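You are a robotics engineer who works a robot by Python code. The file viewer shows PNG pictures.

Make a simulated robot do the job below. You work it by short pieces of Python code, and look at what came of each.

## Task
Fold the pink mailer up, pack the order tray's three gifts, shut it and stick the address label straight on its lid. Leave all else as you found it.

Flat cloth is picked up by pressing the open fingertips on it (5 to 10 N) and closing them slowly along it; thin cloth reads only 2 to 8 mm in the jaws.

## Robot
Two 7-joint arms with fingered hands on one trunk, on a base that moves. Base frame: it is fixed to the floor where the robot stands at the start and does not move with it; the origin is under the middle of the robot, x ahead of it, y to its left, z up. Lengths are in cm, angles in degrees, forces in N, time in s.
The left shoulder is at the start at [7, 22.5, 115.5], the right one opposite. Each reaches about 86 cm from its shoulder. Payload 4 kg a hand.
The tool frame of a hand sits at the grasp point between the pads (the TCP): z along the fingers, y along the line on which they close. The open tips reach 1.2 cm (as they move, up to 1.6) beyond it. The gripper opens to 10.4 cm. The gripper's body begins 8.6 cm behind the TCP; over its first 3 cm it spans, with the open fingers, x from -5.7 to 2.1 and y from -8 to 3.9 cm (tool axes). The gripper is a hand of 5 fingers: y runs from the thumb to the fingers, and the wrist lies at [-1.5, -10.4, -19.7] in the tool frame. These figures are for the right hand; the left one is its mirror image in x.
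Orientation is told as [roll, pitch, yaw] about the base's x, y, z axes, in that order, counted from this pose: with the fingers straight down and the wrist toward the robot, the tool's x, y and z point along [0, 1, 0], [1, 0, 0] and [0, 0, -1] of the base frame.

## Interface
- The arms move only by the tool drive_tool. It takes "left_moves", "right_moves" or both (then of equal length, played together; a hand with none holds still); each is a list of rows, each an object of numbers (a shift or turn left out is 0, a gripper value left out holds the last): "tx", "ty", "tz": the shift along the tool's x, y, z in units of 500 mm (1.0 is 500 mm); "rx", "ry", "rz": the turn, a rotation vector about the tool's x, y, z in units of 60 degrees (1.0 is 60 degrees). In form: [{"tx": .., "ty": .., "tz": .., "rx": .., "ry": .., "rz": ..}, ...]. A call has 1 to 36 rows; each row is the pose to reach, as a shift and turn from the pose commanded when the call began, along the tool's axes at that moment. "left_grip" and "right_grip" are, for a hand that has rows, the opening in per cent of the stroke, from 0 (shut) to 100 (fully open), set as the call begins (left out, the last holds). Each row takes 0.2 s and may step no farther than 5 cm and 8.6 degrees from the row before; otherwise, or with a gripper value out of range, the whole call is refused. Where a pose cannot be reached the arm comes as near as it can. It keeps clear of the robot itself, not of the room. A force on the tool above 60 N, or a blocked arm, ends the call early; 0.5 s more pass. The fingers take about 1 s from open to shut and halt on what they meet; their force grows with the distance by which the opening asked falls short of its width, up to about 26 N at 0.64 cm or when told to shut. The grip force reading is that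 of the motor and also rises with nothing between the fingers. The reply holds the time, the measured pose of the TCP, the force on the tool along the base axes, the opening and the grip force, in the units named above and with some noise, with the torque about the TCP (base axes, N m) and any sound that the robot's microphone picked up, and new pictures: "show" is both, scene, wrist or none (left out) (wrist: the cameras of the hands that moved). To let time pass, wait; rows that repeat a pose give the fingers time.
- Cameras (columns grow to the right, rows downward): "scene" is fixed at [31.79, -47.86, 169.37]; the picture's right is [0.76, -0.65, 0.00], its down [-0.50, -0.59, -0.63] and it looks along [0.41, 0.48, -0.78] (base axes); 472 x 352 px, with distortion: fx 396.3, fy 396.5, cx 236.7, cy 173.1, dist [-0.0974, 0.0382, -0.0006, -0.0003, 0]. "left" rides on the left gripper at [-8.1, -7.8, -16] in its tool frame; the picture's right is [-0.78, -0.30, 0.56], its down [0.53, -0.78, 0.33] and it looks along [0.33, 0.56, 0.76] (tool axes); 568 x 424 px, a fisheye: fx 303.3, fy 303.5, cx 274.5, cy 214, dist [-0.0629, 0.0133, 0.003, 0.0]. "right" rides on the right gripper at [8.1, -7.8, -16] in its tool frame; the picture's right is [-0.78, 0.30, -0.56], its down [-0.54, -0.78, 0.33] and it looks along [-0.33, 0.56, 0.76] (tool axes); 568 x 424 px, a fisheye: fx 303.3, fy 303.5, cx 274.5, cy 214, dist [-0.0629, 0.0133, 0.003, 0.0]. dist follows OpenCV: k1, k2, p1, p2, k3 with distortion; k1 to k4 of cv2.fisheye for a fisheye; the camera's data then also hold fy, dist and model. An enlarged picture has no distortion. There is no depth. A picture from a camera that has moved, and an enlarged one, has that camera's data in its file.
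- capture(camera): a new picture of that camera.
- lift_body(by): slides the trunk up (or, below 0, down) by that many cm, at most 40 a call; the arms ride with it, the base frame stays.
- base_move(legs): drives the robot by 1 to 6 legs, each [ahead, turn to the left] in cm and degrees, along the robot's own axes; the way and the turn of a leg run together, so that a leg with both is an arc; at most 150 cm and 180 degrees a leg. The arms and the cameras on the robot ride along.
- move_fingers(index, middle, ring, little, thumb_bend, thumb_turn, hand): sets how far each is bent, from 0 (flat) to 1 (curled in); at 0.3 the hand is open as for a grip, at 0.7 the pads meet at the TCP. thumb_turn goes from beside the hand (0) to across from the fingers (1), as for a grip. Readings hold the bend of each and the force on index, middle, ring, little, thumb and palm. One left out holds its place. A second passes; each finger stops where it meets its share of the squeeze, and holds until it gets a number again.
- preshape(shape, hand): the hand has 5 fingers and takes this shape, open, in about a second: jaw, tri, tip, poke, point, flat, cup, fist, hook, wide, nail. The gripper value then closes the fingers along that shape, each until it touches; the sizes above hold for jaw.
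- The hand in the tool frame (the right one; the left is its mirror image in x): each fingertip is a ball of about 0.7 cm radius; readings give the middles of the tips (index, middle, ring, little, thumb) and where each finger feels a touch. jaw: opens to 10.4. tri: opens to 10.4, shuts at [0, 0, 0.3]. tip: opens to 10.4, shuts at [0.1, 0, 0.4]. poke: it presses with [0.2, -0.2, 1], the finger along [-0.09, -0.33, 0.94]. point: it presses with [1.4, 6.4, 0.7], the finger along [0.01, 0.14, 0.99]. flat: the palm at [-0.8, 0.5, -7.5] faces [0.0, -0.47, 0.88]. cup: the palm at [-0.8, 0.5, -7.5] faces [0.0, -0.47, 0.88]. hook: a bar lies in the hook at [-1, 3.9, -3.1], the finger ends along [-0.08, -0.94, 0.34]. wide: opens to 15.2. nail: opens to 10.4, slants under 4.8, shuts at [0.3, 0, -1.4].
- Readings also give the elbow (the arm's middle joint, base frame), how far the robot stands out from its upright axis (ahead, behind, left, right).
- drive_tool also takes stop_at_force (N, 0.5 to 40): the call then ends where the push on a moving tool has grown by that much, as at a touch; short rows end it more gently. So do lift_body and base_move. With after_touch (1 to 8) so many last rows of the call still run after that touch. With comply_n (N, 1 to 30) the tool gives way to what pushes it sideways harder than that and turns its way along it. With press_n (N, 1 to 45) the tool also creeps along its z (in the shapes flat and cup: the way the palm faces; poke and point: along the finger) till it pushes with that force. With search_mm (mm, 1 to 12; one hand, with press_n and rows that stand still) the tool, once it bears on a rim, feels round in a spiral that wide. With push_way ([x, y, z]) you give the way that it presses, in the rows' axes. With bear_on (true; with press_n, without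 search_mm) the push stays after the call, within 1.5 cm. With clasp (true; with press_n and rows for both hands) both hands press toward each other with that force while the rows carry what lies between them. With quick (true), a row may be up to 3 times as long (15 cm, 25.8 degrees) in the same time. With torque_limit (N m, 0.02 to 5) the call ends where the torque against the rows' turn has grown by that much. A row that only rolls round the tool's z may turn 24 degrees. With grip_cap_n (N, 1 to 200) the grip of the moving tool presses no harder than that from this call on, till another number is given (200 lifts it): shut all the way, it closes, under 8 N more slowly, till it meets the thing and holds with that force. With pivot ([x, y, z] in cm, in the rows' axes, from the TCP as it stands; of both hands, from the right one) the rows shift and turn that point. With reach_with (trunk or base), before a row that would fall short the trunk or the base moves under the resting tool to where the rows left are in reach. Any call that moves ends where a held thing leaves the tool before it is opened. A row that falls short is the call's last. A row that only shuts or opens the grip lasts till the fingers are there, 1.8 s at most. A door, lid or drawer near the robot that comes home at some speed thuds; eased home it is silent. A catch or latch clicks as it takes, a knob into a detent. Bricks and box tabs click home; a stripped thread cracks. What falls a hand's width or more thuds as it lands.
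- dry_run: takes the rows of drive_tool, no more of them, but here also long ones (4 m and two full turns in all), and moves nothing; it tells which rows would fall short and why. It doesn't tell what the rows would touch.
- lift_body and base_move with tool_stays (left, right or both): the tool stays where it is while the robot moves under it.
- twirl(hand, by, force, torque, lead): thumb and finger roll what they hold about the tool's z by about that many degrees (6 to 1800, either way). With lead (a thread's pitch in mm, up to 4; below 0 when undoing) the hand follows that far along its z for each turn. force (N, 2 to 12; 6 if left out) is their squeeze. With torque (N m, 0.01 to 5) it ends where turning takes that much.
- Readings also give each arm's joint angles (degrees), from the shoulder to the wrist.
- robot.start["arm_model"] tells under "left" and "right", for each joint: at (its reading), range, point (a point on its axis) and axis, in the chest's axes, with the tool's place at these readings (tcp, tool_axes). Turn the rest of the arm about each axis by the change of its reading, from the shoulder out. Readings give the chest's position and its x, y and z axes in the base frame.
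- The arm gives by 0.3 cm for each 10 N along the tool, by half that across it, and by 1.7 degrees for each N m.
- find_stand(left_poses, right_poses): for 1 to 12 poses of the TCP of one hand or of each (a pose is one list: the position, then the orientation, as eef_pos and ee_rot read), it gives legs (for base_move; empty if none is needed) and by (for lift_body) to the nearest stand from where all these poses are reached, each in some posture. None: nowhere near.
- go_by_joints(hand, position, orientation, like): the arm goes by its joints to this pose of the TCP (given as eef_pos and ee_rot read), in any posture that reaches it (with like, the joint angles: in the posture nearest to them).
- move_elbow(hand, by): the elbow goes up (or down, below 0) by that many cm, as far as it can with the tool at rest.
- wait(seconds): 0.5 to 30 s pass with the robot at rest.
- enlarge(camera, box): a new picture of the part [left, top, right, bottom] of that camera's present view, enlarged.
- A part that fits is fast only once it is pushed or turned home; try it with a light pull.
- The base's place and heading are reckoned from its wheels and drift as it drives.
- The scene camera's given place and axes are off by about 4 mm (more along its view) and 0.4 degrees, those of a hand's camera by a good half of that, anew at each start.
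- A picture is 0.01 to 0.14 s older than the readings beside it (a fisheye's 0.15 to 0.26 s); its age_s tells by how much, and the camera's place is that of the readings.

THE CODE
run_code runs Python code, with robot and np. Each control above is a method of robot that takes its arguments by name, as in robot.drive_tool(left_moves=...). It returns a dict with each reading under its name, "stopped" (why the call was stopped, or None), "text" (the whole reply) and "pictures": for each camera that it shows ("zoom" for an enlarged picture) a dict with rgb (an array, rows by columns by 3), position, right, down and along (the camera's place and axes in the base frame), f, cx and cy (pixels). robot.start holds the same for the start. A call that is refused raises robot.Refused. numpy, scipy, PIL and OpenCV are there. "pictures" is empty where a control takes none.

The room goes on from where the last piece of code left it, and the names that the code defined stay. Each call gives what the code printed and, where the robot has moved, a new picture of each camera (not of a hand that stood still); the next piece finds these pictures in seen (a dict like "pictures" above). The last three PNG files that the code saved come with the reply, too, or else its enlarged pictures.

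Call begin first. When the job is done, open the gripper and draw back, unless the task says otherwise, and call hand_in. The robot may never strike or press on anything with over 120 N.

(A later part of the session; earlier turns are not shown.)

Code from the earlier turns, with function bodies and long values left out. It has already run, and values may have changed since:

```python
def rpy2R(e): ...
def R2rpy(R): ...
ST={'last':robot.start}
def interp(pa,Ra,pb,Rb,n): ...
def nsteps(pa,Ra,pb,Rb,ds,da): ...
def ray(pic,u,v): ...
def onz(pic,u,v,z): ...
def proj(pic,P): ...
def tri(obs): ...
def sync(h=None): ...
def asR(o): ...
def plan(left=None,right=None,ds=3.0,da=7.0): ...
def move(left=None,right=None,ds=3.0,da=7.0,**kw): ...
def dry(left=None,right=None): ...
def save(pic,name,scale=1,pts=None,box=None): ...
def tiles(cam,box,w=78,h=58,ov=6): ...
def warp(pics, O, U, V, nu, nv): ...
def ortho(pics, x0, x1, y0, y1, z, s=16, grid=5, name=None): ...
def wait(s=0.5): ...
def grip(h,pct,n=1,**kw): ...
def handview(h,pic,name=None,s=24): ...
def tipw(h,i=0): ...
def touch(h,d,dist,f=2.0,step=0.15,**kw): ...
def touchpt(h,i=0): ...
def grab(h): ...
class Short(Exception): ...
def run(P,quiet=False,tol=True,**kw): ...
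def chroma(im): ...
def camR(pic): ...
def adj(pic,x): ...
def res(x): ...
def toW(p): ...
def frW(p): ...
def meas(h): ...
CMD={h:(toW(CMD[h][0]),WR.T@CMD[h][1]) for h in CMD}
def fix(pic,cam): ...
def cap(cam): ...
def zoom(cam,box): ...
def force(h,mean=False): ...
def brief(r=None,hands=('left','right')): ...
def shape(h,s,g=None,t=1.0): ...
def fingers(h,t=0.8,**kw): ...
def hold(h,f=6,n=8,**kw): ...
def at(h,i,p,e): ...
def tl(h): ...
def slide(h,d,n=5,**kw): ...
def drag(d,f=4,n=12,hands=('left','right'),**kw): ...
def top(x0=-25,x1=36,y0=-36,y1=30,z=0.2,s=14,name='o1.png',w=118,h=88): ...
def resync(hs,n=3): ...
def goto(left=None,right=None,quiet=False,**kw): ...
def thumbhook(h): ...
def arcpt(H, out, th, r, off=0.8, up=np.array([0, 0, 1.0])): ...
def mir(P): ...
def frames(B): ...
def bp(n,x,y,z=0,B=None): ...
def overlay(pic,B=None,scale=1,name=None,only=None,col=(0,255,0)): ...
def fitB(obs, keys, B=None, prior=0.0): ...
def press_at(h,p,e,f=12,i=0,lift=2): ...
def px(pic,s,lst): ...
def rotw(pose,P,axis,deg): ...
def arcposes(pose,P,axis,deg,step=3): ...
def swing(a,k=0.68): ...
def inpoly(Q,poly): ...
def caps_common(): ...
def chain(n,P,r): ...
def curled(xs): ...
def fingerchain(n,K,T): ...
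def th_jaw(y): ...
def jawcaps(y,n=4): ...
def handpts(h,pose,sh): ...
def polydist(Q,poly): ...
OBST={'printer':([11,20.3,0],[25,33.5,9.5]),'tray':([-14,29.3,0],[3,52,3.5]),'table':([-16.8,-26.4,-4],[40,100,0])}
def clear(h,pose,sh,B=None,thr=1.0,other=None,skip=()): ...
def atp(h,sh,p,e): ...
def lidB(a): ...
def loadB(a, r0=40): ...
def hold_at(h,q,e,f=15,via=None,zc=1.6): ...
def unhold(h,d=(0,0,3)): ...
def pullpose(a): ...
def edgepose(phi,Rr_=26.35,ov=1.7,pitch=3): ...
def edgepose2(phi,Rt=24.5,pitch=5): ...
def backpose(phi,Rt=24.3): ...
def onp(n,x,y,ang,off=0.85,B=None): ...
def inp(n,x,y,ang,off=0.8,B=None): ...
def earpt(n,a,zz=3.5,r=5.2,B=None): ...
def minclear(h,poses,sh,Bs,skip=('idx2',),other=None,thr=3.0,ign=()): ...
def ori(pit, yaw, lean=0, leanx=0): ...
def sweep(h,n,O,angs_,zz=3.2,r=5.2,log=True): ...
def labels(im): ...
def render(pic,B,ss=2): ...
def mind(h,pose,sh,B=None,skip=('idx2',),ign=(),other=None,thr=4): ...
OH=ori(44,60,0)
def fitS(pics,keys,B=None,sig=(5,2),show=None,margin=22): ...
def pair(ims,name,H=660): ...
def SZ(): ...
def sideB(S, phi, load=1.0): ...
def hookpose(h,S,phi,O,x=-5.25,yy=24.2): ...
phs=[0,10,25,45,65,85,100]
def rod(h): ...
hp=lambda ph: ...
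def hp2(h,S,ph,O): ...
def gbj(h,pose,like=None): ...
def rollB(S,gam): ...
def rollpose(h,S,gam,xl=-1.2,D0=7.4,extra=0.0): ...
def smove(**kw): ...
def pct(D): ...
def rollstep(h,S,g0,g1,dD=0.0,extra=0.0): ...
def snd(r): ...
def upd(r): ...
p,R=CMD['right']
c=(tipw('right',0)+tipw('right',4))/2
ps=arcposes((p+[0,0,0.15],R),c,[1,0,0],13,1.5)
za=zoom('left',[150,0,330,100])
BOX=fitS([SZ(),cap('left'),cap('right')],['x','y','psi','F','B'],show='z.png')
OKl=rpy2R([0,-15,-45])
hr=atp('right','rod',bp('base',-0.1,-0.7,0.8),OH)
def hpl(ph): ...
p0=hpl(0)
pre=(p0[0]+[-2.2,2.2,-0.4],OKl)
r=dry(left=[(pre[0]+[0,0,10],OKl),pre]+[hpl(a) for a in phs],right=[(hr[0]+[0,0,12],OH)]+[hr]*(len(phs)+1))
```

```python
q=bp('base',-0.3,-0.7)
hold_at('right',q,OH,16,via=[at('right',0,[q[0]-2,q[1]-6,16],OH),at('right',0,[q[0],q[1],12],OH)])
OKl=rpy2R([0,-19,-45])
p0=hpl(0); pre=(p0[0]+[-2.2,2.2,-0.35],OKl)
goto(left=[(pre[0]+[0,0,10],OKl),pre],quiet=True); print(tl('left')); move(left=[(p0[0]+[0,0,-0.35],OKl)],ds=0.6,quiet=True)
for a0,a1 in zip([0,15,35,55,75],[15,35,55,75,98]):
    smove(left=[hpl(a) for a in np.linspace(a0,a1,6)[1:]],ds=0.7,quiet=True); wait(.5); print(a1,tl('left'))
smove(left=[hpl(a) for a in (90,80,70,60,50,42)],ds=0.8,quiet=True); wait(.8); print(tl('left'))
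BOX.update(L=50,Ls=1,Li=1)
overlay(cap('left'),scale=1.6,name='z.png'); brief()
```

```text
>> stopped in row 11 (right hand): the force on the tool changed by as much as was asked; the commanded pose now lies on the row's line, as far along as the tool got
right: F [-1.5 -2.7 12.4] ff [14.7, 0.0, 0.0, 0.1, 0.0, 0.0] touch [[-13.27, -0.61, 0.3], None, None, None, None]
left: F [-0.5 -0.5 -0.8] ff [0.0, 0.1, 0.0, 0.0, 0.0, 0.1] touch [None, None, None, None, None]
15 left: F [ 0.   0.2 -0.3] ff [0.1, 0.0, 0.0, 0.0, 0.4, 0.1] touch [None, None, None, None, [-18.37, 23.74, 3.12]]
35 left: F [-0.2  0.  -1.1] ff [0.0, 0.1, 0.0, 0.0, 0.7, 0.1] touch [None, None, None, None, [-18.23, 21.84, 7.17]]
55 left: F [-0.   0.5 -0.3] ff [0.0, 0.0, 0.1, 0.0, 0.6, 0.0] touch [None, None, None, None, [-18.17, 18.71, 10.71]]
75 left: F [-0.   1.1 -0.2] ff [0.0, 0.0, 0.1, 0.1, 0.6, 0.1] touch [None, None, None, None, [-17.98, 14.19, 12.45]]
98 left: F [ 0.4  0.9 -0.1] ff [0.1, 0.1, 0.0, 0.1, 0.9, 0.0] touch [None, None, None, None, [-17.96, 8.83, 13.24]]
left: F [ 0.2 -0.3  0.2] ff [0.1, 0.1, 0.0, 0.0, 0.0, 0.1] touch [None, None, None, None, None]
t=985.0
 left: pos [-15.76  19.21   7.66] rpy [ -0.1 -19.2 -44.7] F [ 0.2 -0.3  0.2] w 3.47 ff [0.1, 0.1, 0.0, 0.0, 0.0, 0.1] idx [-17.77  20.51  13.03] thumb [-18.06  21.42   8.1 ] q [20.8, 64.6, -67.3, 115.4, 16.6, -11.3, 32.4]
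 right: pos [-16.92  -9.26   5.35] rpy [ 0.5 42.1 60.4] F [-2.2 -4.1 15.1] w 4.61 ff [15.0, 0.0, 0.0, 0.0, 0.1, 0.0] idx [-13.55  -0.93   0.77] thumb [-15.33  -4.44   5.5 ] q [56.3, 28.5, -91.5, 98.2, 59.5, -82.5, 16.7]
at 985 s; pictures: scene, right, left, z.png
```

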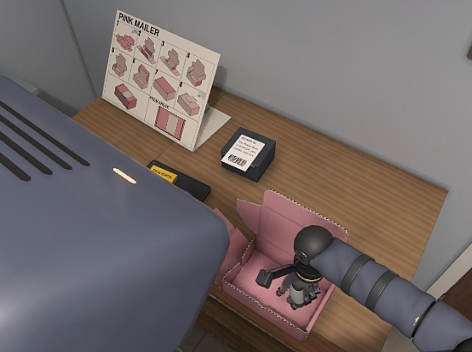

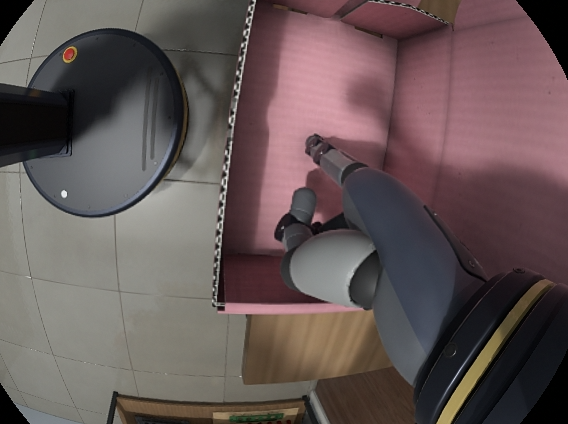

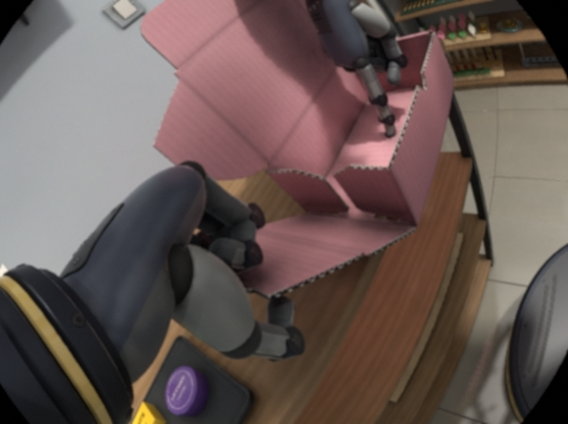

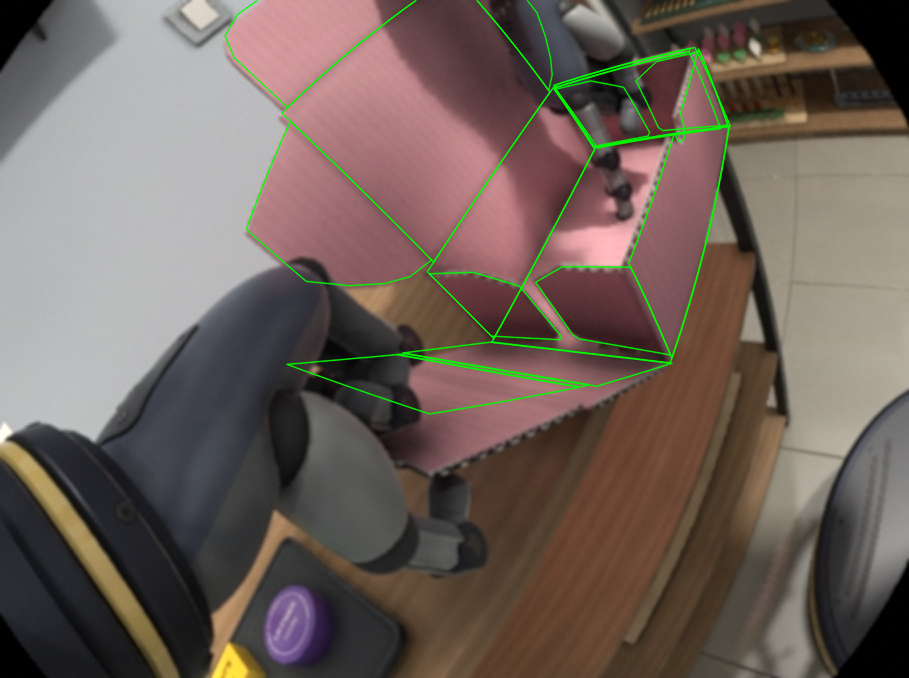

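```python
slide('left',[-1.5,6,2.0],8); move(left=[([-15,31,16],[0,-10,-70])],quiet=True)
shape('left','jaw',58,t=1.5); print(ST['last']['left_fingertips'],ST['last']['left_joint angles'])
BOX.update(L=44)
BOX=fitS([SZ(),cap('left')],['x','y','psi','F','L'],show='z.png')
GS=[30,50,70,90,130,170,195,225,255,270]
for g in GS:
    ps,D,B=rollpose('left','L',g)
    if g<48: B=BOX
    c=clear('left',ps,jawcaps(D/2),B,thr=1.5,other=('right',CMD['right'],'rod'))
    print(g,np.round(ps[0],1),round(D,1),{k:v for k,v in c.items() if not k.split('-')[1] in('L','Li','Ls','FL','BL')})
r=dry(left=[rollpose('left','L',g)[0] for g in GS])
```

```text
[[-0.64, 3.8, 0.41], [1.04, 3.68, 0.38], [2.83, 3.76, -0.06], [4.35, 4.01, -1.25], [-0.06, -3.84, 0.36]] [106.7, 71.7, -145.6, 105.6, -25.5, 29.8, 83.1]
{'x': -13.41, 'y': -0.32, 'psi': -0.77, 'F': 90.85, 'L': 47.73} cost 32.8
30 [-14.3  25.4   4.3] 7.4 {'thumb2-tray': 0.3}
50 [-14.3  22.8   7.9] 7.4 {}
70 [-14.3  20.4  10.1] 7.4 {}
90 [-14.4  17.4  11.6] 7.4 {}
130 [-14.5  11.1  11.4] 7.4 {}
170 [-14.5   8.7   8.6] 7.4 {}
195 [-14.5   8.2   6.8] 6.6 {}
225 [-14.5   8.7   5.4] 5.3 {}
255 [-14.5   9.6   4.1] 3.4 {}
270 [-14.5  10.1   3.7] 2.3 {}
every row is in reach
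left fingertips at the last pose, as now bent (base frame): [[58.1, -19.6, 82.3], [59.7, -19.1, 82.3], [61.4, -18.9, 82.6], [63.0, -18.9, 83.8], [56.7, -12.4, 84.0]]
at 993 s; pictures: scene, left, z.png
```

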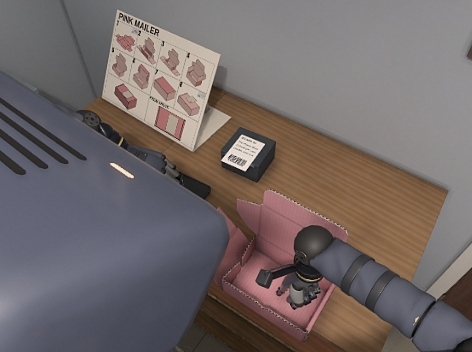

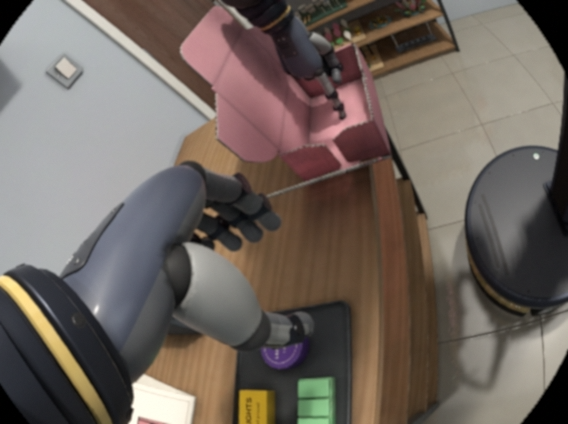

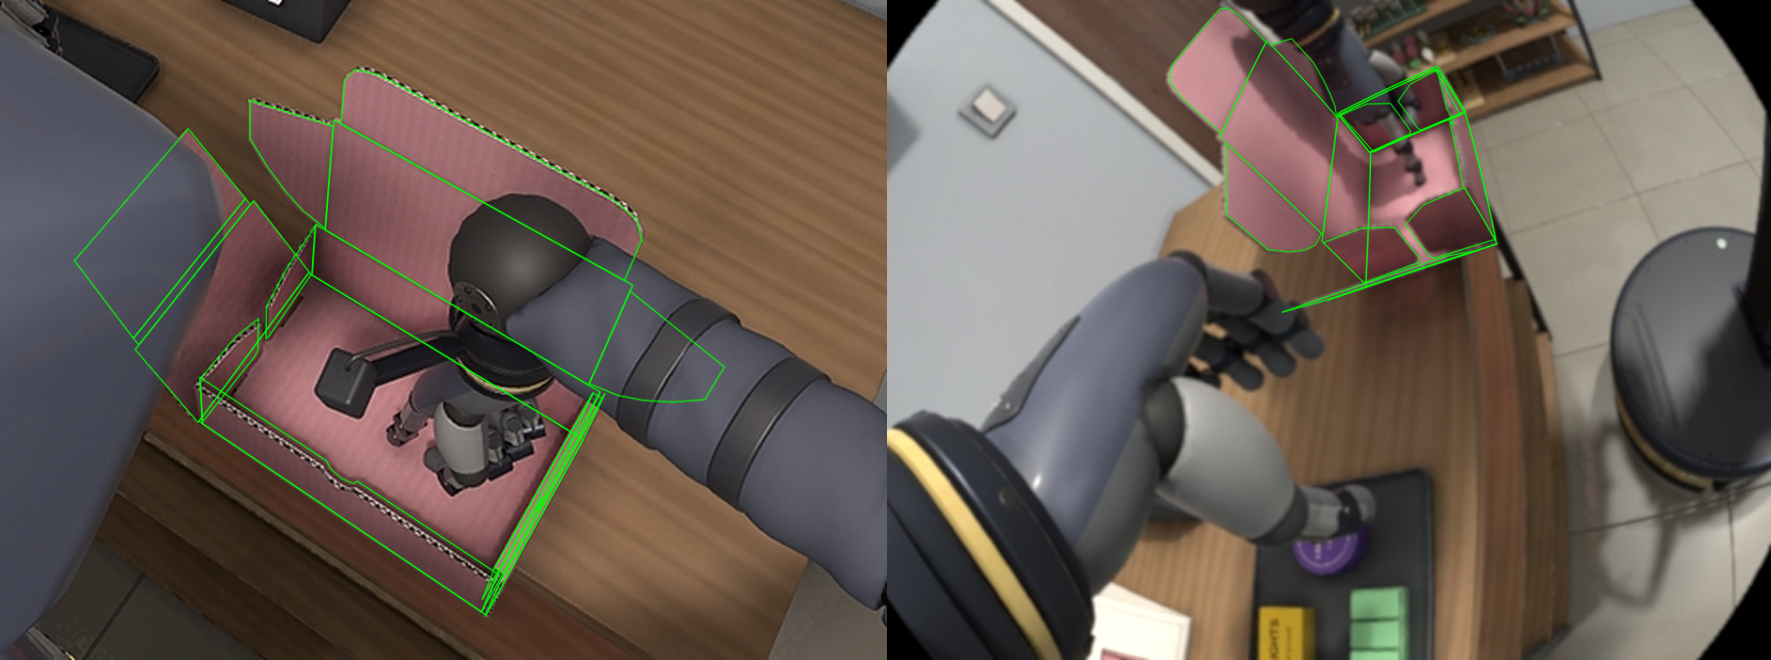

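```python
BOX['F']=86.6
move(left=[([-18,40,26],[0,0,-80])],quiet=True); print(ST['last']['left_joint angles'],toW(ST['last']['left_elbow']))
if ST['last']['left_joint angles'][5]>0:
    try: gbj('left',([-18,40,27],[0,0,-80]),like=[50,70,-70,100,120,-60,-70])
    except robot.Refused as e: print('refused',e)
brief(); print(toW(ST['last']['left_elbow']),tl('right'))
r=dry(left=[rollpose('left','L',g)[0] for g in [38]+GS[1:]])
```

```text
[118.3, 87.7, -129.7, 105.1, -54.8, 66.4, 102.8] [-47.99  56.13  51.24]
None [104.3, 88.6, -112.6, 106.3, 124.0, -68.9, -74.9]
t=1000.4
 left: pos [-17.96  39.92  26.98] rpy [  0.2   0.  -79.8] F [-0.1  0.3 -0.3] w 6.15 ff [0.0, 0.1, 0.0, 0.1, 0.1, 0.1] idx [-17.92  36.07  26.57] thumb [-18.69  43.69  26.62] q [104.2, 88.6, -112.6, 106.3, 124.0, -68.8, -74.9]
 right: pos [-16.94  -9.25   5.42] rpy [ 0.5 42.1 60.3] F [-2.6 -5.2 15.5] w 4.71 ff [15.4, 0.1, 0.1, 0.0, 0.0, 0.0] idx [-13.47  -0.76   0.86] thumb [-15.35  -4.42   5.57] q [56.2, 28.5, -91.4, 98.2, 59.5, -82.5, 16.7]
[-48.15  56.36  51.28] right: F [-2.6 -5.2 15.5] ff [15.4, 0.1, 0.1, 0.0, 0.0, 0.0] touch [[-13.24, -0.62, 0.36], None, None, None, None]
every row is in reach
left fingertips at the last pose, as now bent (base frame): [[57.7, -19.8, 82.5], [59.4, -19.3, 82.5], [61.1, -19.1, 82.9], [62.6, -19.1, 84.0], [56.4, -12.6, 84.3]]
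at 1000 s; pictures: scene, left
```

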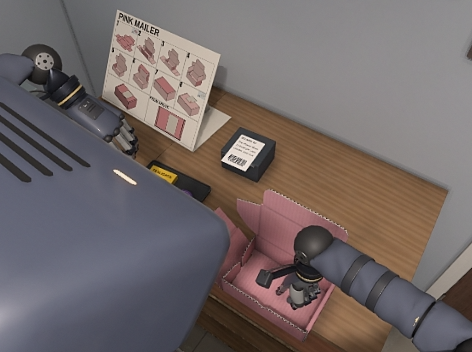

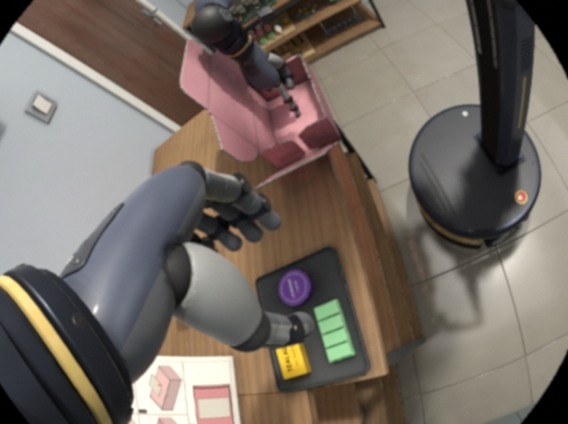

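```python
p0=rollpose('left','L',40)[0]; p0=(p0[0]+[0,1.2,0.3],p0[1]); print(clear('left',p0,jawcaps(3.8),thr=2))
goto(left=[(p0[0]+[0,2,9],p0[1]),p0],quiet=True)
for g0,g1 in zip([40,55,80,105,130,150],[55,80,105,130,150,168]):
    smove(left=[rollpose('left','L',g)[0] for g in np.linspace(g0,g1,5)[1:]],ds=0.5,da=3,quiet=True); wait(.5); print(g1,tl('left'))
pair([overlay(cap('left'),rollB('L',168),scale=2),overlay(SZ(),rollB('L',168),scale=2)],'z.png'); print(ST['last']['left_joint angles'])
```

```text
{'f0_0-Li': 1.9, 'f0_1-Li': 1.3, 'f0_2-Li': 1.5, 'f1_0-Li': 1.8, 'f1_1-Li': 1.3, 'f1_2-Li': 1.5, 'f2_1-Li': 1.3, 'f2_2-Li': 1.4, 'f3_1-Li': 1.7, 'f3_2-Li': 1.7}
55 left: F [-0.1 -0.   0.1] ff [0.0, 0.1, 0.1, 0.0, 0.0, 0.0] touch [None, None, None, None, None]
80 left: F [-0.5  0.4 -0.3] ff [0.0, 0.3, 0.0, 0.0, 0.0, 0.0] touch [None, [-13.42, 13.86, 13.98], None, None, None]
105 left: F [-0.2  0.8  0.3] ff [0.0, 0.4, 0.0, 0.1, 0.1, 0.0] touch [None, [-13.53, 10.02, 14.59], None, None, None]
130 left: F [0.4 1.4 1.1] ff [1.4, 0.0, 0.1, 0.0, 0.1, 0.0] touch [[-15.83, 6.71, 11.93], None, None, None, None]
150 left: F [0.1 1.1 1.2] ff [0.6, 0.7, 0.1, 0.0, 0.0, 0.0] touch [[-15.91, 5.17, 10.54], [-14.16, 5.74, 10.34], None, None, None]
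168 left: F [0.1 1.  1.4] ff [0.0, 1.5, 0.0, 0.0, 0.2, 0.1] touch [None, [-13.97, 4.65, 8.99], None, None, None]
[50.3, 46.0, -86.1, 97.4, 117.8, -36.2, -77.3]
at 1022 s; pictures: scene, right, left, z.png
```

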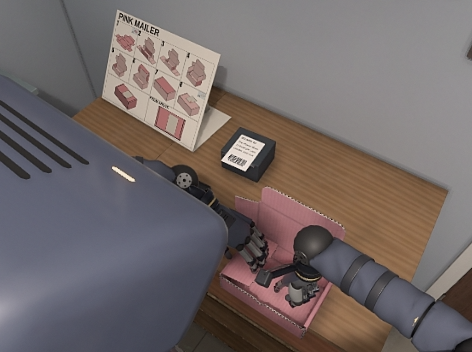

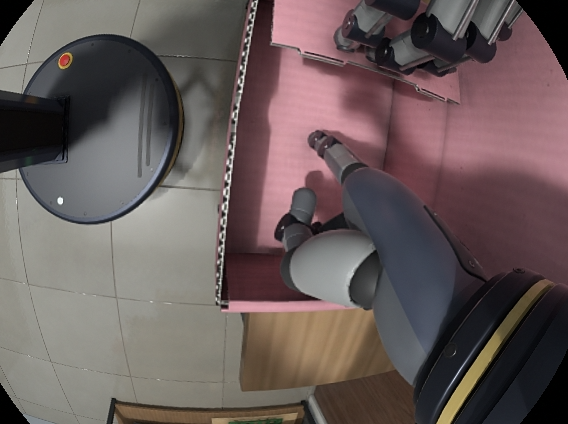

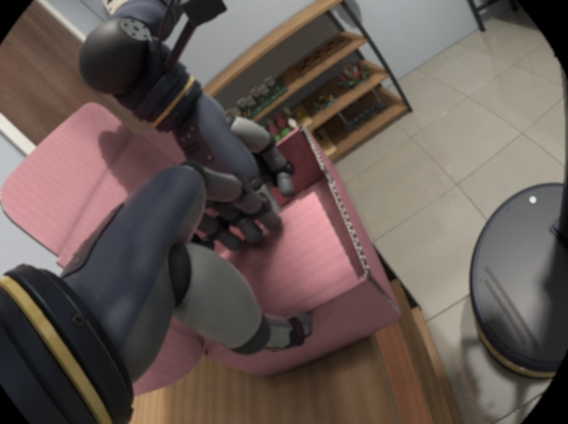

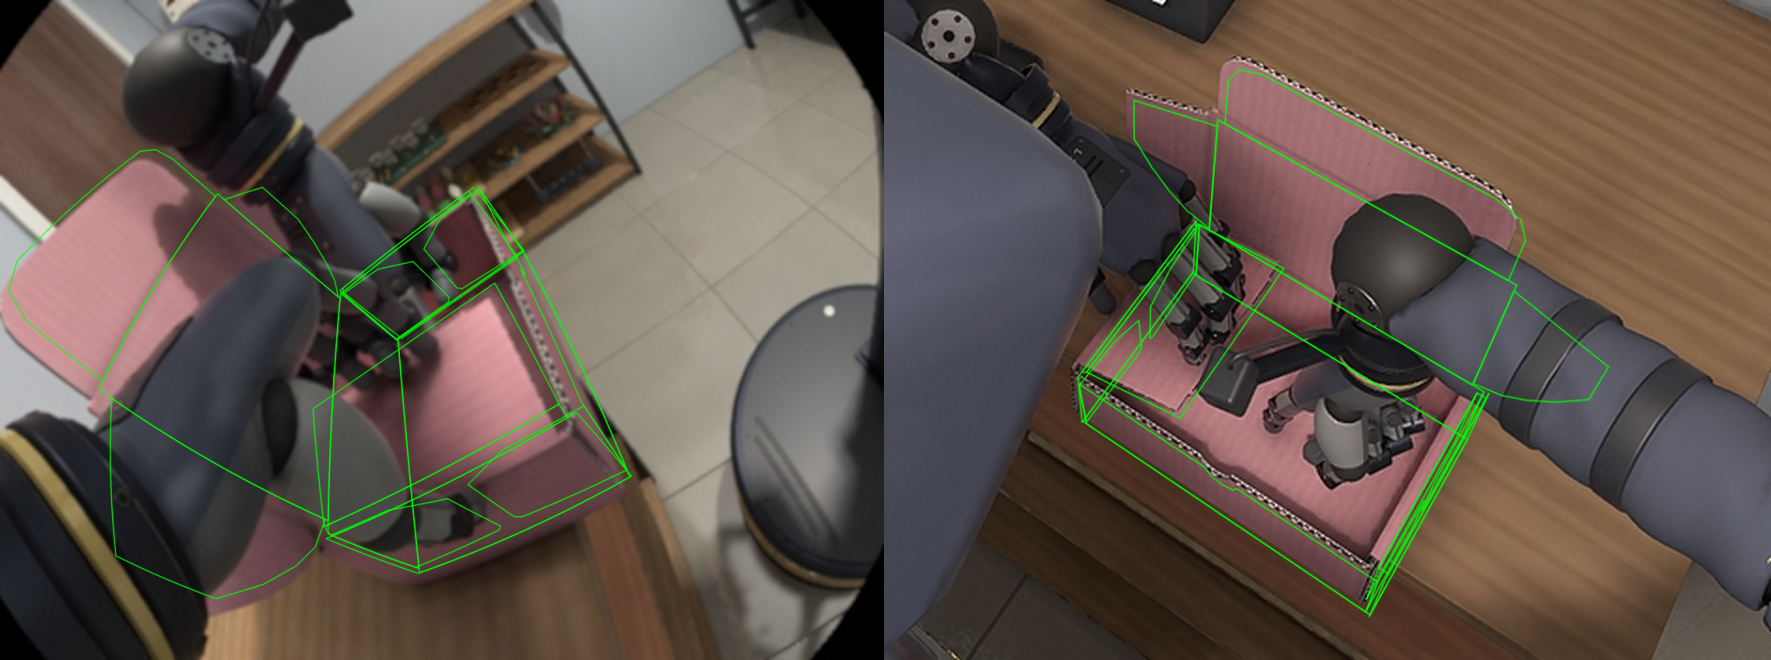

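```python
Bf=fitS([SZ(),cap('left'),cap('right')],['x','y','psi'],B=rollB('L',168)); BOX.update({k:Bf[k] for k in ('x','y','psi')})
for g0,g1 in zip([168,182,202,215,228,239],[182,202,215,228,239,247]): rollstep('left','L',g0,g1)
print(tl('right'))
pair([overlay(cap('left'),rollB('L',247),scale=2),overlay(SZ(),rollB('L',247),scale=2)],'z.png')
save(zoom('right',[230,0,430,110]),'z2.png',1.5)
```

```text
{'x': -13.03, 'y': 0.4, 'psi': -0.36} cost 85.6
182 w 5.05 left: F [-0.   2.5  2.3] ff [0.0, 1.2, 0.0, 0.0, 1.9, 0.0] touch [None, [-13.53, 5.36, 7.56], None, None, [-14.54, 11.26, 6.58]]
202 w 4.8 left: F [-0.4  0.9  2.1] ff [0.1, 1.2, 0.0, 0.1, 1.0, 0.1] touch [None, [-13.37, 5.66, 5.71], None, None, [-14.48, 11.23, 5.51]]
215 w 3.38 left: F [-0.4  0.4  2.5] ff [0.5, 1.7, 0.1, 0.0, 0.7, 0.1] touch [[-14.92, 6.76, 5.04], [-12.98, 6.34, 4.66], None, None, [-14.26, 10.57, 5.61]]
228 w 3.56 left: F [-0.1 -1.1  2. ] ff [0.0, 2.3, 0.0, 0.0, 0.0, 0.0] touch [None, [-13.14, 7.01, 3.73], None, None, None]
239 w 3.03 left: F [-0.1  0.4  1. ] ff [0.0, 1.3, 0.0, 0.0, 1.7, 0.0] touch [None, [-13.16, 8.08, 3.22], None, None, [-14.56, 11.2, 4.96]]
247 w 2.49 left: F [0.2 0.1 1.6] ff [0.0, 0.8, 0.8, 0.1, 1.0, 0.0] touch [None, [-13.28, 8.63, 3.14], [-11.78, 8.82, 3.7], None, [-14.5, 11.19, 4.43]]
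right: F [ 2.   4.4 15.4] ff [15.6, 0.0, 0.0, 0.0, 0.0, 0.1] touch [[-13.06, 0.28, 0.26], None, None, None, None]
at 1034 s; pictures: scene, left, z.png, z2.png
```

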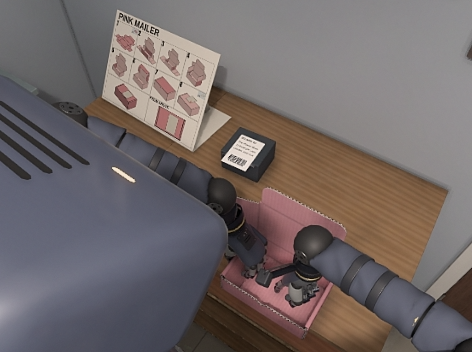

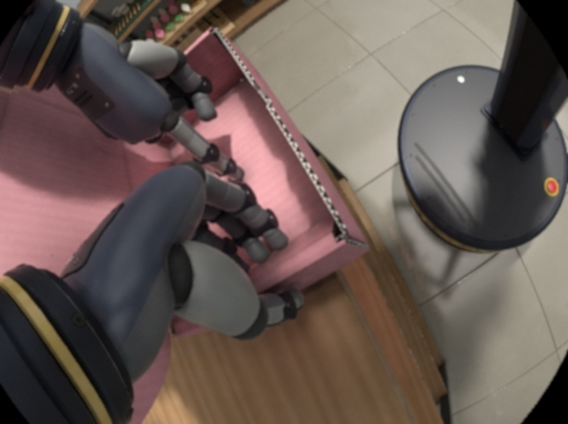

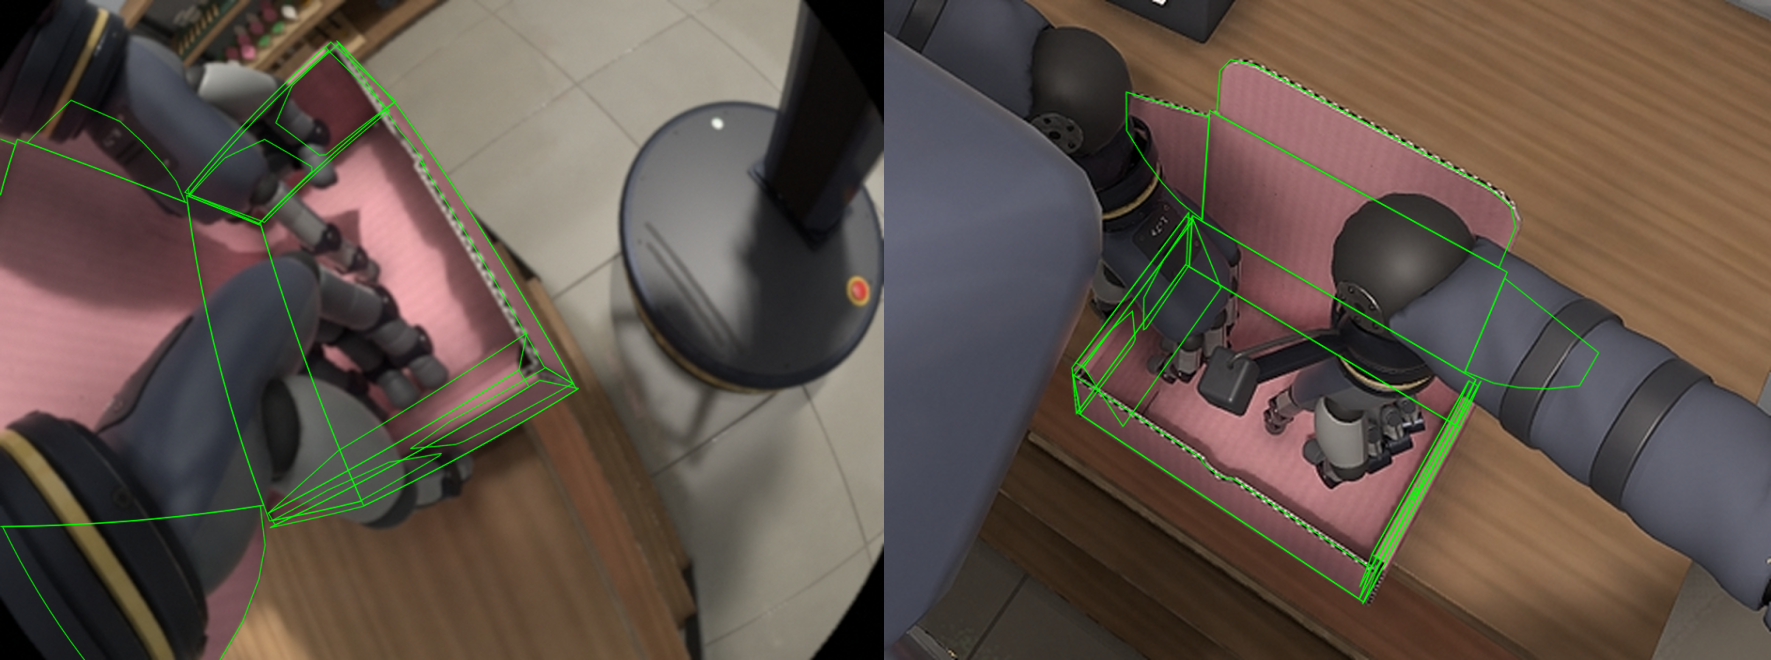

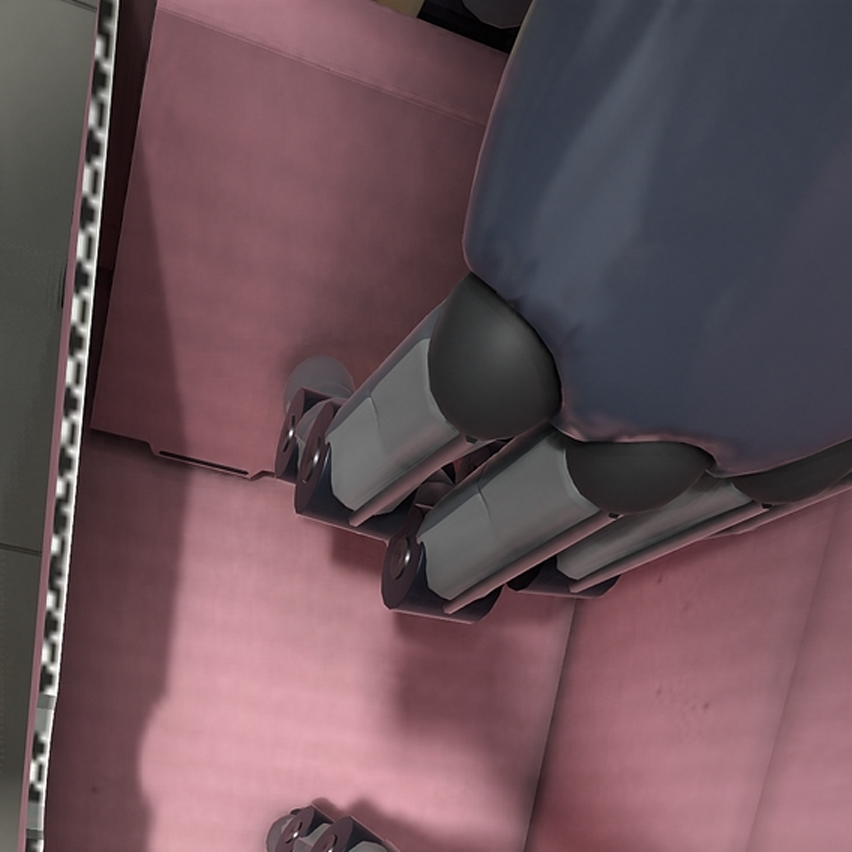

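```python
th=tipw('left',4).copy(); Rb=frames(BOX)['base'][0]
for wv,tau in [(2.05,-11),(1.65,-8.5),(1.25,-6),(0.85,-3.5),(0.4,-1.5),(0,0),(0,0)]:
    F=force('left',True); th=th+[0,np.clip(F[1]*0.025,-.1,.1),np.clip(F[2]*0.04,-.1,.2)]
    R=Rb@rpy2R([0,-tau,-90]); D=max(wv,ST['last']['left_gripper_width']-0.45,0.8)+1.4
    p=th-R@np.array([0,-D/2,0.33])
    try: run({'left':interp(*CMD['left'],p,R,4)},quiet=True,left_grip=float(wv/10.4*100),grip_cap_n=26)
    except Short as e: print(e)
    wait(.5); print(wv,'w',ST['last']['left_gripper_width'],tl('left'))
print(tl('right'))
save(zoom('right',[230,0,430,110]),'z2.png',1.5)
```

```text
2.05 w 2.1 left: F [ 0.3  0.  -0.5] ff [0.3, 0.8, 0.6, 0.0, 1.6, 0.0] touch [None, [-13.71, 8.84, 3.67], [-12.01, 8.96, 3.97], None, [-14.71, 11.17, 4.63]]
1.65 w 1.79 left: F [ 0.1 -1.4 -0.1] ff [4.0, 3.3, 1.8, 0.1, 8.7, 0.1] touch [[-15.2, 8.72, 3.83], [-13.33, 8.74, 3.62], [-11.79, 9.04, 4.15], None, [-14.56, 10.82, 4.54]]
1.25 w 1.41 left: F [-0.   1.8 -0.1] ff [1.9, 2.1, 0.5, 0.0, 7.3, 0.0] touch [[-15.27, 9.5, 4.0], [-13.44, 9.54, 3.86], [-11.94, 9.68, 4.29], None, [-14.6, 11.11, 4.54]]
0.85 w 1.3 left: F [-2.1 -1.   0.1] ff [3.8, 3.2, 2.4, 0.1, 8.8, 0.0] touch [[-15.31, 9.76, 4.19], [-13.66, 9.77, 4.15], [-11.96, 9.89, 4.44], None, [-14.79, 11.19, 4.54]]
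0.4 w 0.92 left: F [-2.9 -0.8 -0.3] ff [7.6, 5.0, 3.8, 0.5, 15.8, 0.0] touch [[-15.11, 9.96, 4.4], [-13.44, 10.06, 4.44], [-11.88, 10.0, 4.56], [-10.42, 10.12, 5.9], [-14.7, 10.94, 4.61]]
0 w 0.72 left: F [-0.7 -2.5 -0.9] ff [10.9, 7.1, 4.4, 1.4, 21.3, 0.0] touch [[-15.34, 9.88, 4.59], [-13.58, 10.04, 4.47], [-12.06, 9.9, 4.81], [-10.39, 10.03, 6.13], [-14.8, 10.96, 4.68]]
0 w 0.72 left: F [-0.7 -2.3 -0.7] ff [10.9, 7.1, 4.4, 1.4, 21.2, 0.0] touch [[-15.26, 9.94, 4.54], [-13.64, 10.0, 4.45], [-11.93, 9.93, 4.89], [-10.35, 10.05, 6.17], [-14.72, 10.87, 4.67]]
right: F [ 2.2  2.6 15.7] ff [15.9, 0.0, 0.0, 0.0, 0.1, 0.0] touch [[-13.05, 0.04, 0.28], None, None, None, None]
at 1048 s; pictures: scene, left, z2.png
```

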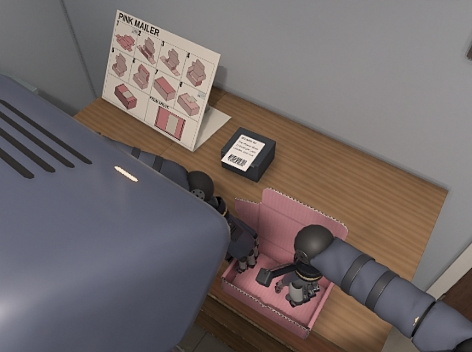

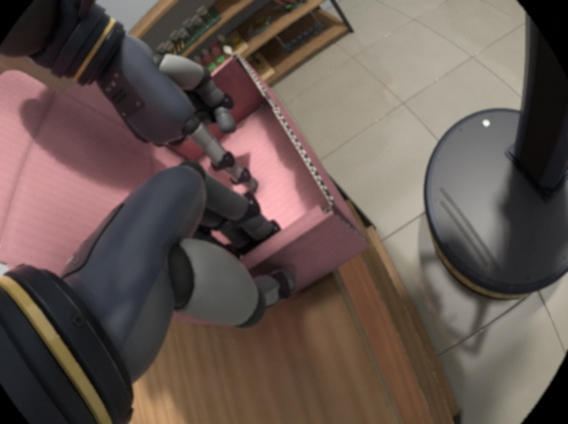

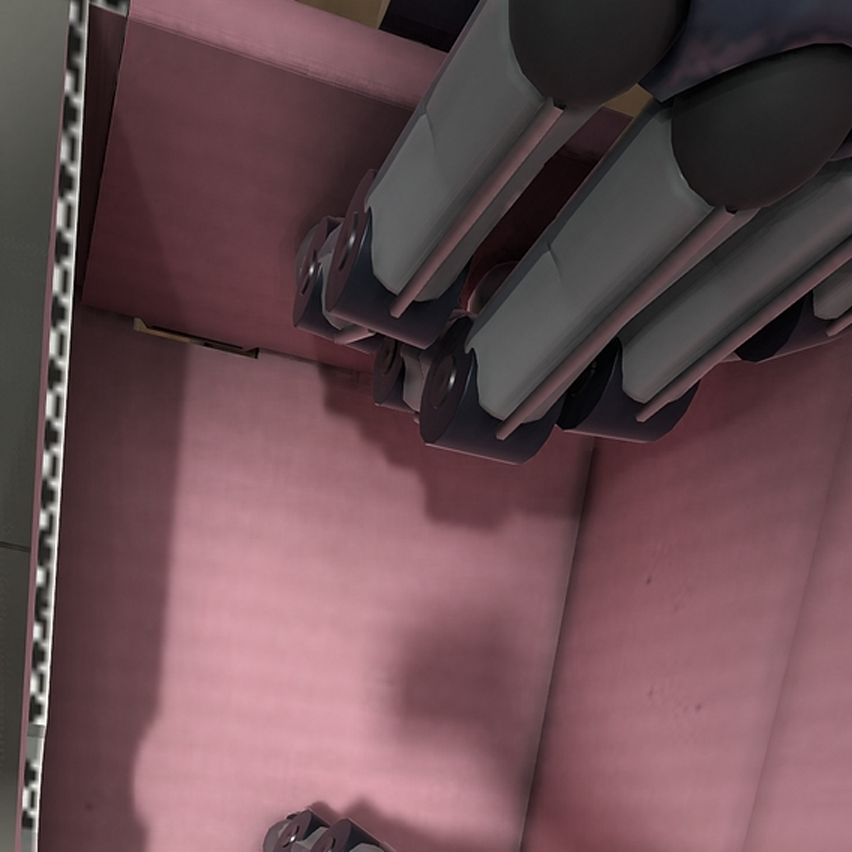

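```python
for i in range(6):
    p,R=CMD['left']; F=force('left',True)
    run({'left':[(p+[0,np.clip(F[1]*0.03,-.1,.1),-0.12],R)]*2},quiet=True); wait(.5); print(i,tl('left'))
    if force('left',True)[2]>2.5: break
grip('left',9,n=4); wait(.5); print('w',ST['last']['left_gripper_width'],tl('left'))
grip('left',22,n=4); wait(.6); print('w',ST['last']['left_gripper_width'],tl('left'))
save(zoom('right',[230,0,430,110]),'z2.png',1.5)
```

```text
0 left: F [-1.4  1.2 -0.1] ff [10.3, 6.7, 3.8, 1.1, 23.8, 0.1] touch [[-15.28, 9.96, 4.64], [-13.5, 9.96, 4.43], [-11.99, 10.0, 4.79], [-10.36, 10.06, 6.12], [-14.73, 10.82, 4.67]]
1 left: F [-0.3  0.4  1. ] ff [10.7, 7.5, 3.8, 0.9, 22.2, 0.1] touch [[-15.31, 9.93, 4.5], [-13.6, 9.95, 4.47], [-11.93, 10.06, 4.82], [-10.39, 9.99, 6.1], [-14.74, 10.9, 4.7]]
2 left: F [-0.7 -1.2  3.1] ff [11.0, 7.7, 3.9, 1.1, 22.4, 0.1] touch [[-15.38, 9.98, 4.39], [-13.64, 9.98, 4.42], [-12.05, 10.08, 4.63], [-10.38, 10.05, 5.92], [-14.7, 10.85, 4.4]]
  ** SOUND heard click, click t 1053.6
  >> heard: click, click
w 1.15 left: F [ 0.2 -1.2  0.8] ff [1.0, 0.9, 0.6, 0.5, 1.3, 0.0] touch [[-15.28, 9.93, 4.15], [-13.62, 9.96, 4.12], [-11.96, 10.14, 4.51], [-10.58, 10.07, 5.81], [-14.7, 10.86, 4.4]]
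w 2.19 left: F [0.  0.  0.1] ff [0.0, 0.0, 0.1, 0.0, 0.0, 0.1] touch [None, None, None, None, None]
at 1057 s; pictures: scene, left, z2.png
```

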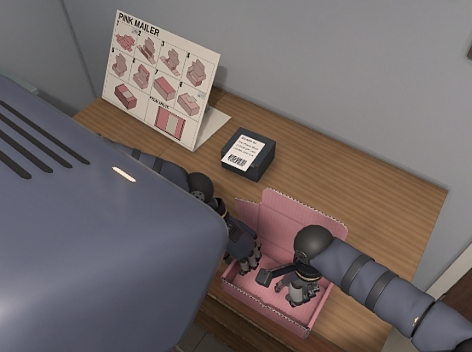

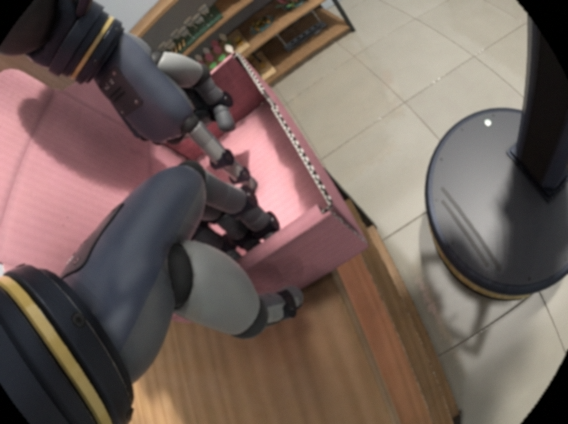

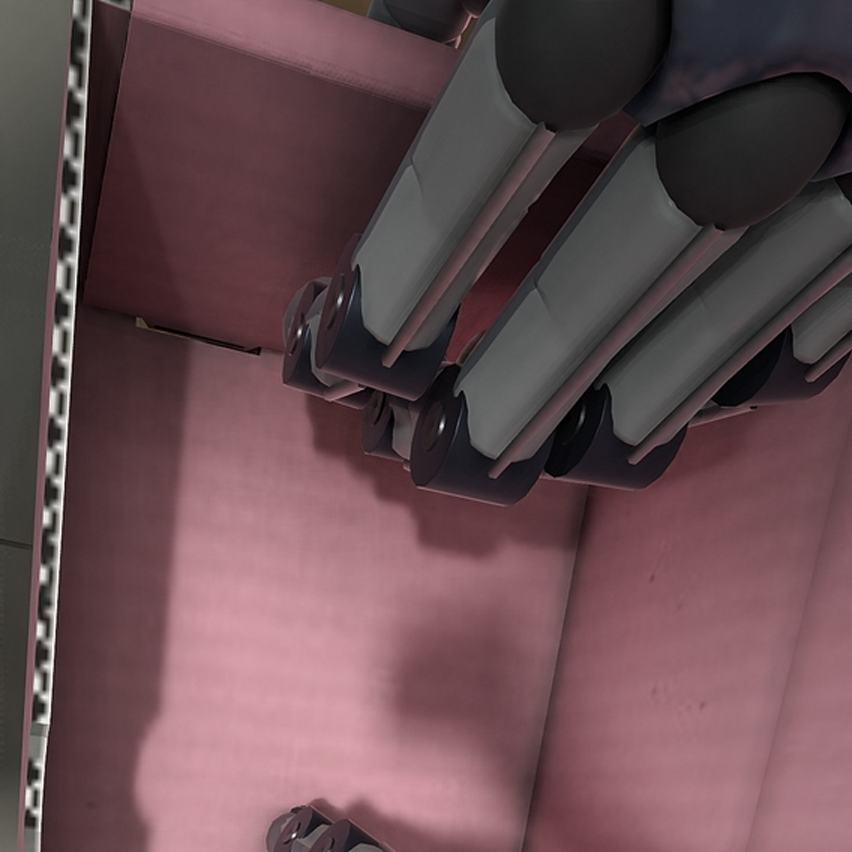

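```python
BOX.update(L=90,Ls=90,Li=90,FL=90,BL=90)
unhold('right',(0,0,3)); slide('right',[-1,0,10],5); move(right=[([-14,-26,20],[0,10,50])],quiet=True)
BOX=fitS([SZ(),cap('left'),cap('right')],['x','y','psi'])
grip('left',0,n=6,grip_cap_n=7); wait(.5); print('w',ST['last']['left_gripper_width'],tl('left'))
p,R=CMD['left']
smove(left=[(p+[0,0,0.15],R),(p+[9,-2.5,0.15],R)],ds=0.5,quiet=True); slide('left',[0,0,-0.15],1); wait(.5); print(tl('left'))
grip('left',30,n=5); slide('left',[0,0,10],6); move(left=[([-10,26,20],[0,0,-45])],quiet=True)
r=upd(robot.lift_body(by=-6,tool_stays='both')); print(r['stopped'],r['chest position']); resync(['left','right'],2)
BOX.update(x=BOX['x']+9,y=BOX['y']-2.5)
def SZ(): return zoom('scene',[200,150,440,332])
BOX=fitS([SZ(),cap('left'),cap('right')],['x','y','psi','F','B','lid'],show='z.png')
```

```text
{'x': -13.19, 'y': -0.66, 'psi': 1.56} cost 91.7
w 0.31 left: F [ 0.2 -0.1  0.2] ff [3.3, 3.5, 0.8, 0.3, 7.9, 0.1] touch [[-15.25, 10.14, 3.96], [-13.55, 10.35, 3.98], [-12.04, 10.37, 4.35], None, [-14.58, 11.13, 4.06]]
left: F [-0.2  0.4  0.6] ff [3.1, 3.8, 0.6, 0.1, 7.7, 0.0] touch [[-6.26, 7.48, 4.0], [-4.74, 7.68, 3.98], [-3.15, 7.9, 4.45], None, [-5.71, 8.37, 4.0]]
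None [21.36, -36.67, 125.0]
{'x': -3.35, 'y': -2.25, 'psi': 6.29, 'F': 90.18, 'B': 90.8, 'lid': -2.05} cost 11.7
at 1080 s; pictures: scene, right, left, z.png
```

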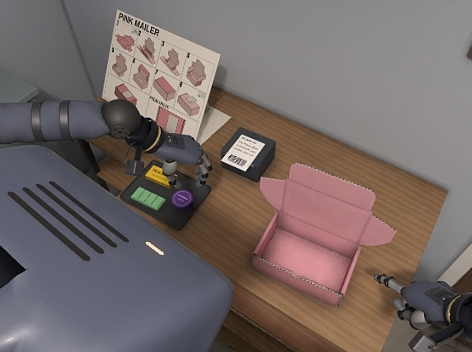

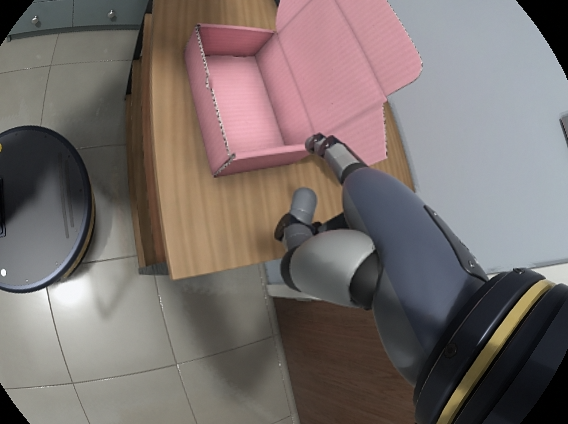

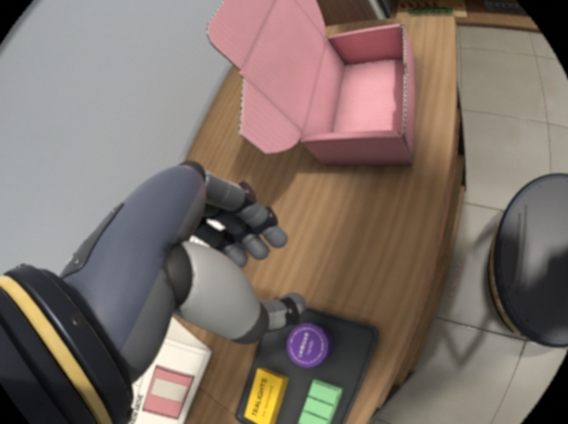

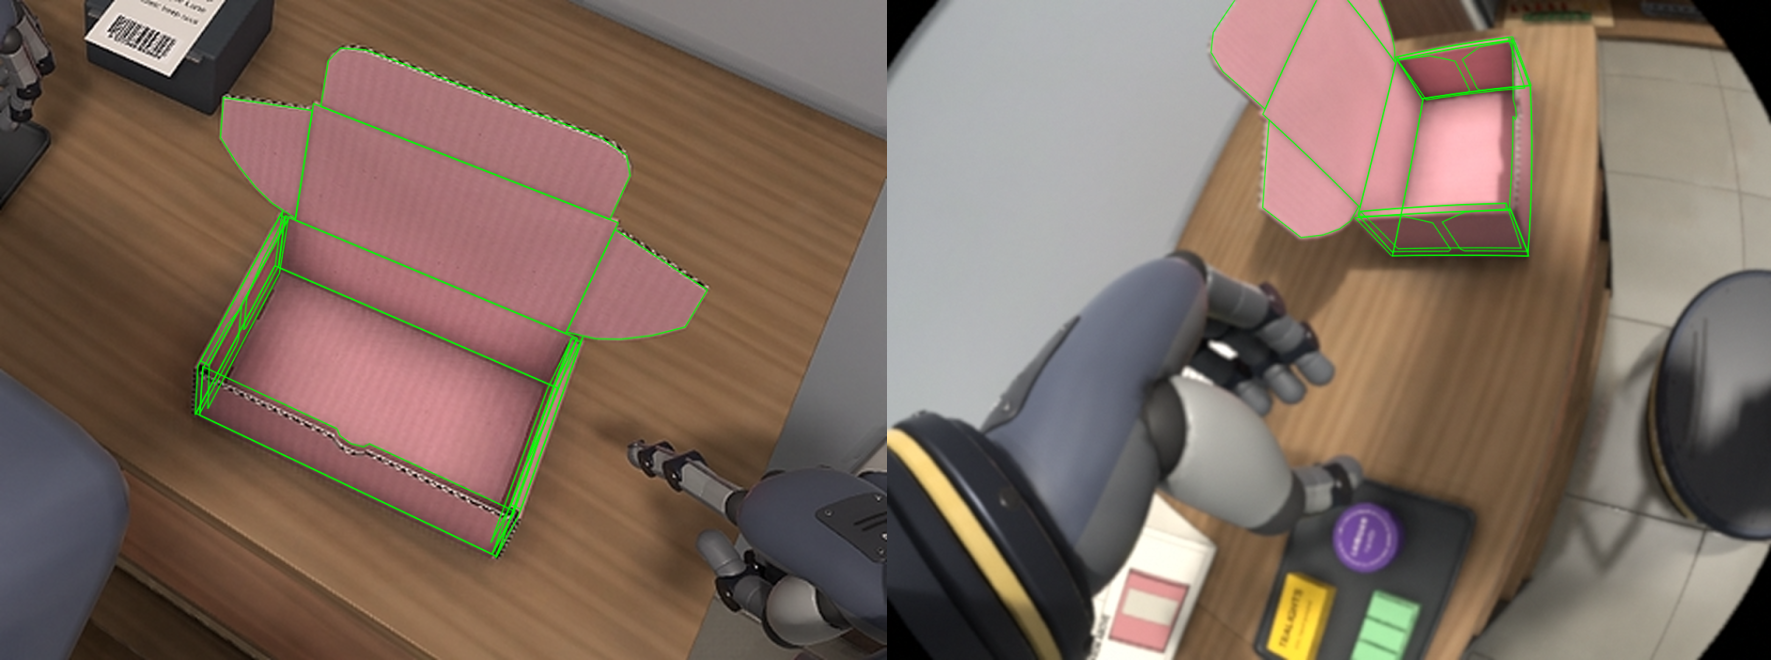

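```python
BOX.update(F=87.5,B=89.5,lid=0)
za=zoom('scene',[245,205,325,265]); zb=zoom('left',[315,10,435,100])
pair([za['rgb'],zb['rgb']],'z.png',700)
move(left=[([-2,49,16],[0,0,-10])],quiet=True); wait(.6); GL1=cap('left')
GS1=zoom('scene',[122,158,212,226])
save(GL1,'z2.png',2); save(GS1,'z3.png',2.4)
```

```text
at 1083 s; pictures: scene, left, z.png, z2.png, z3.png
```

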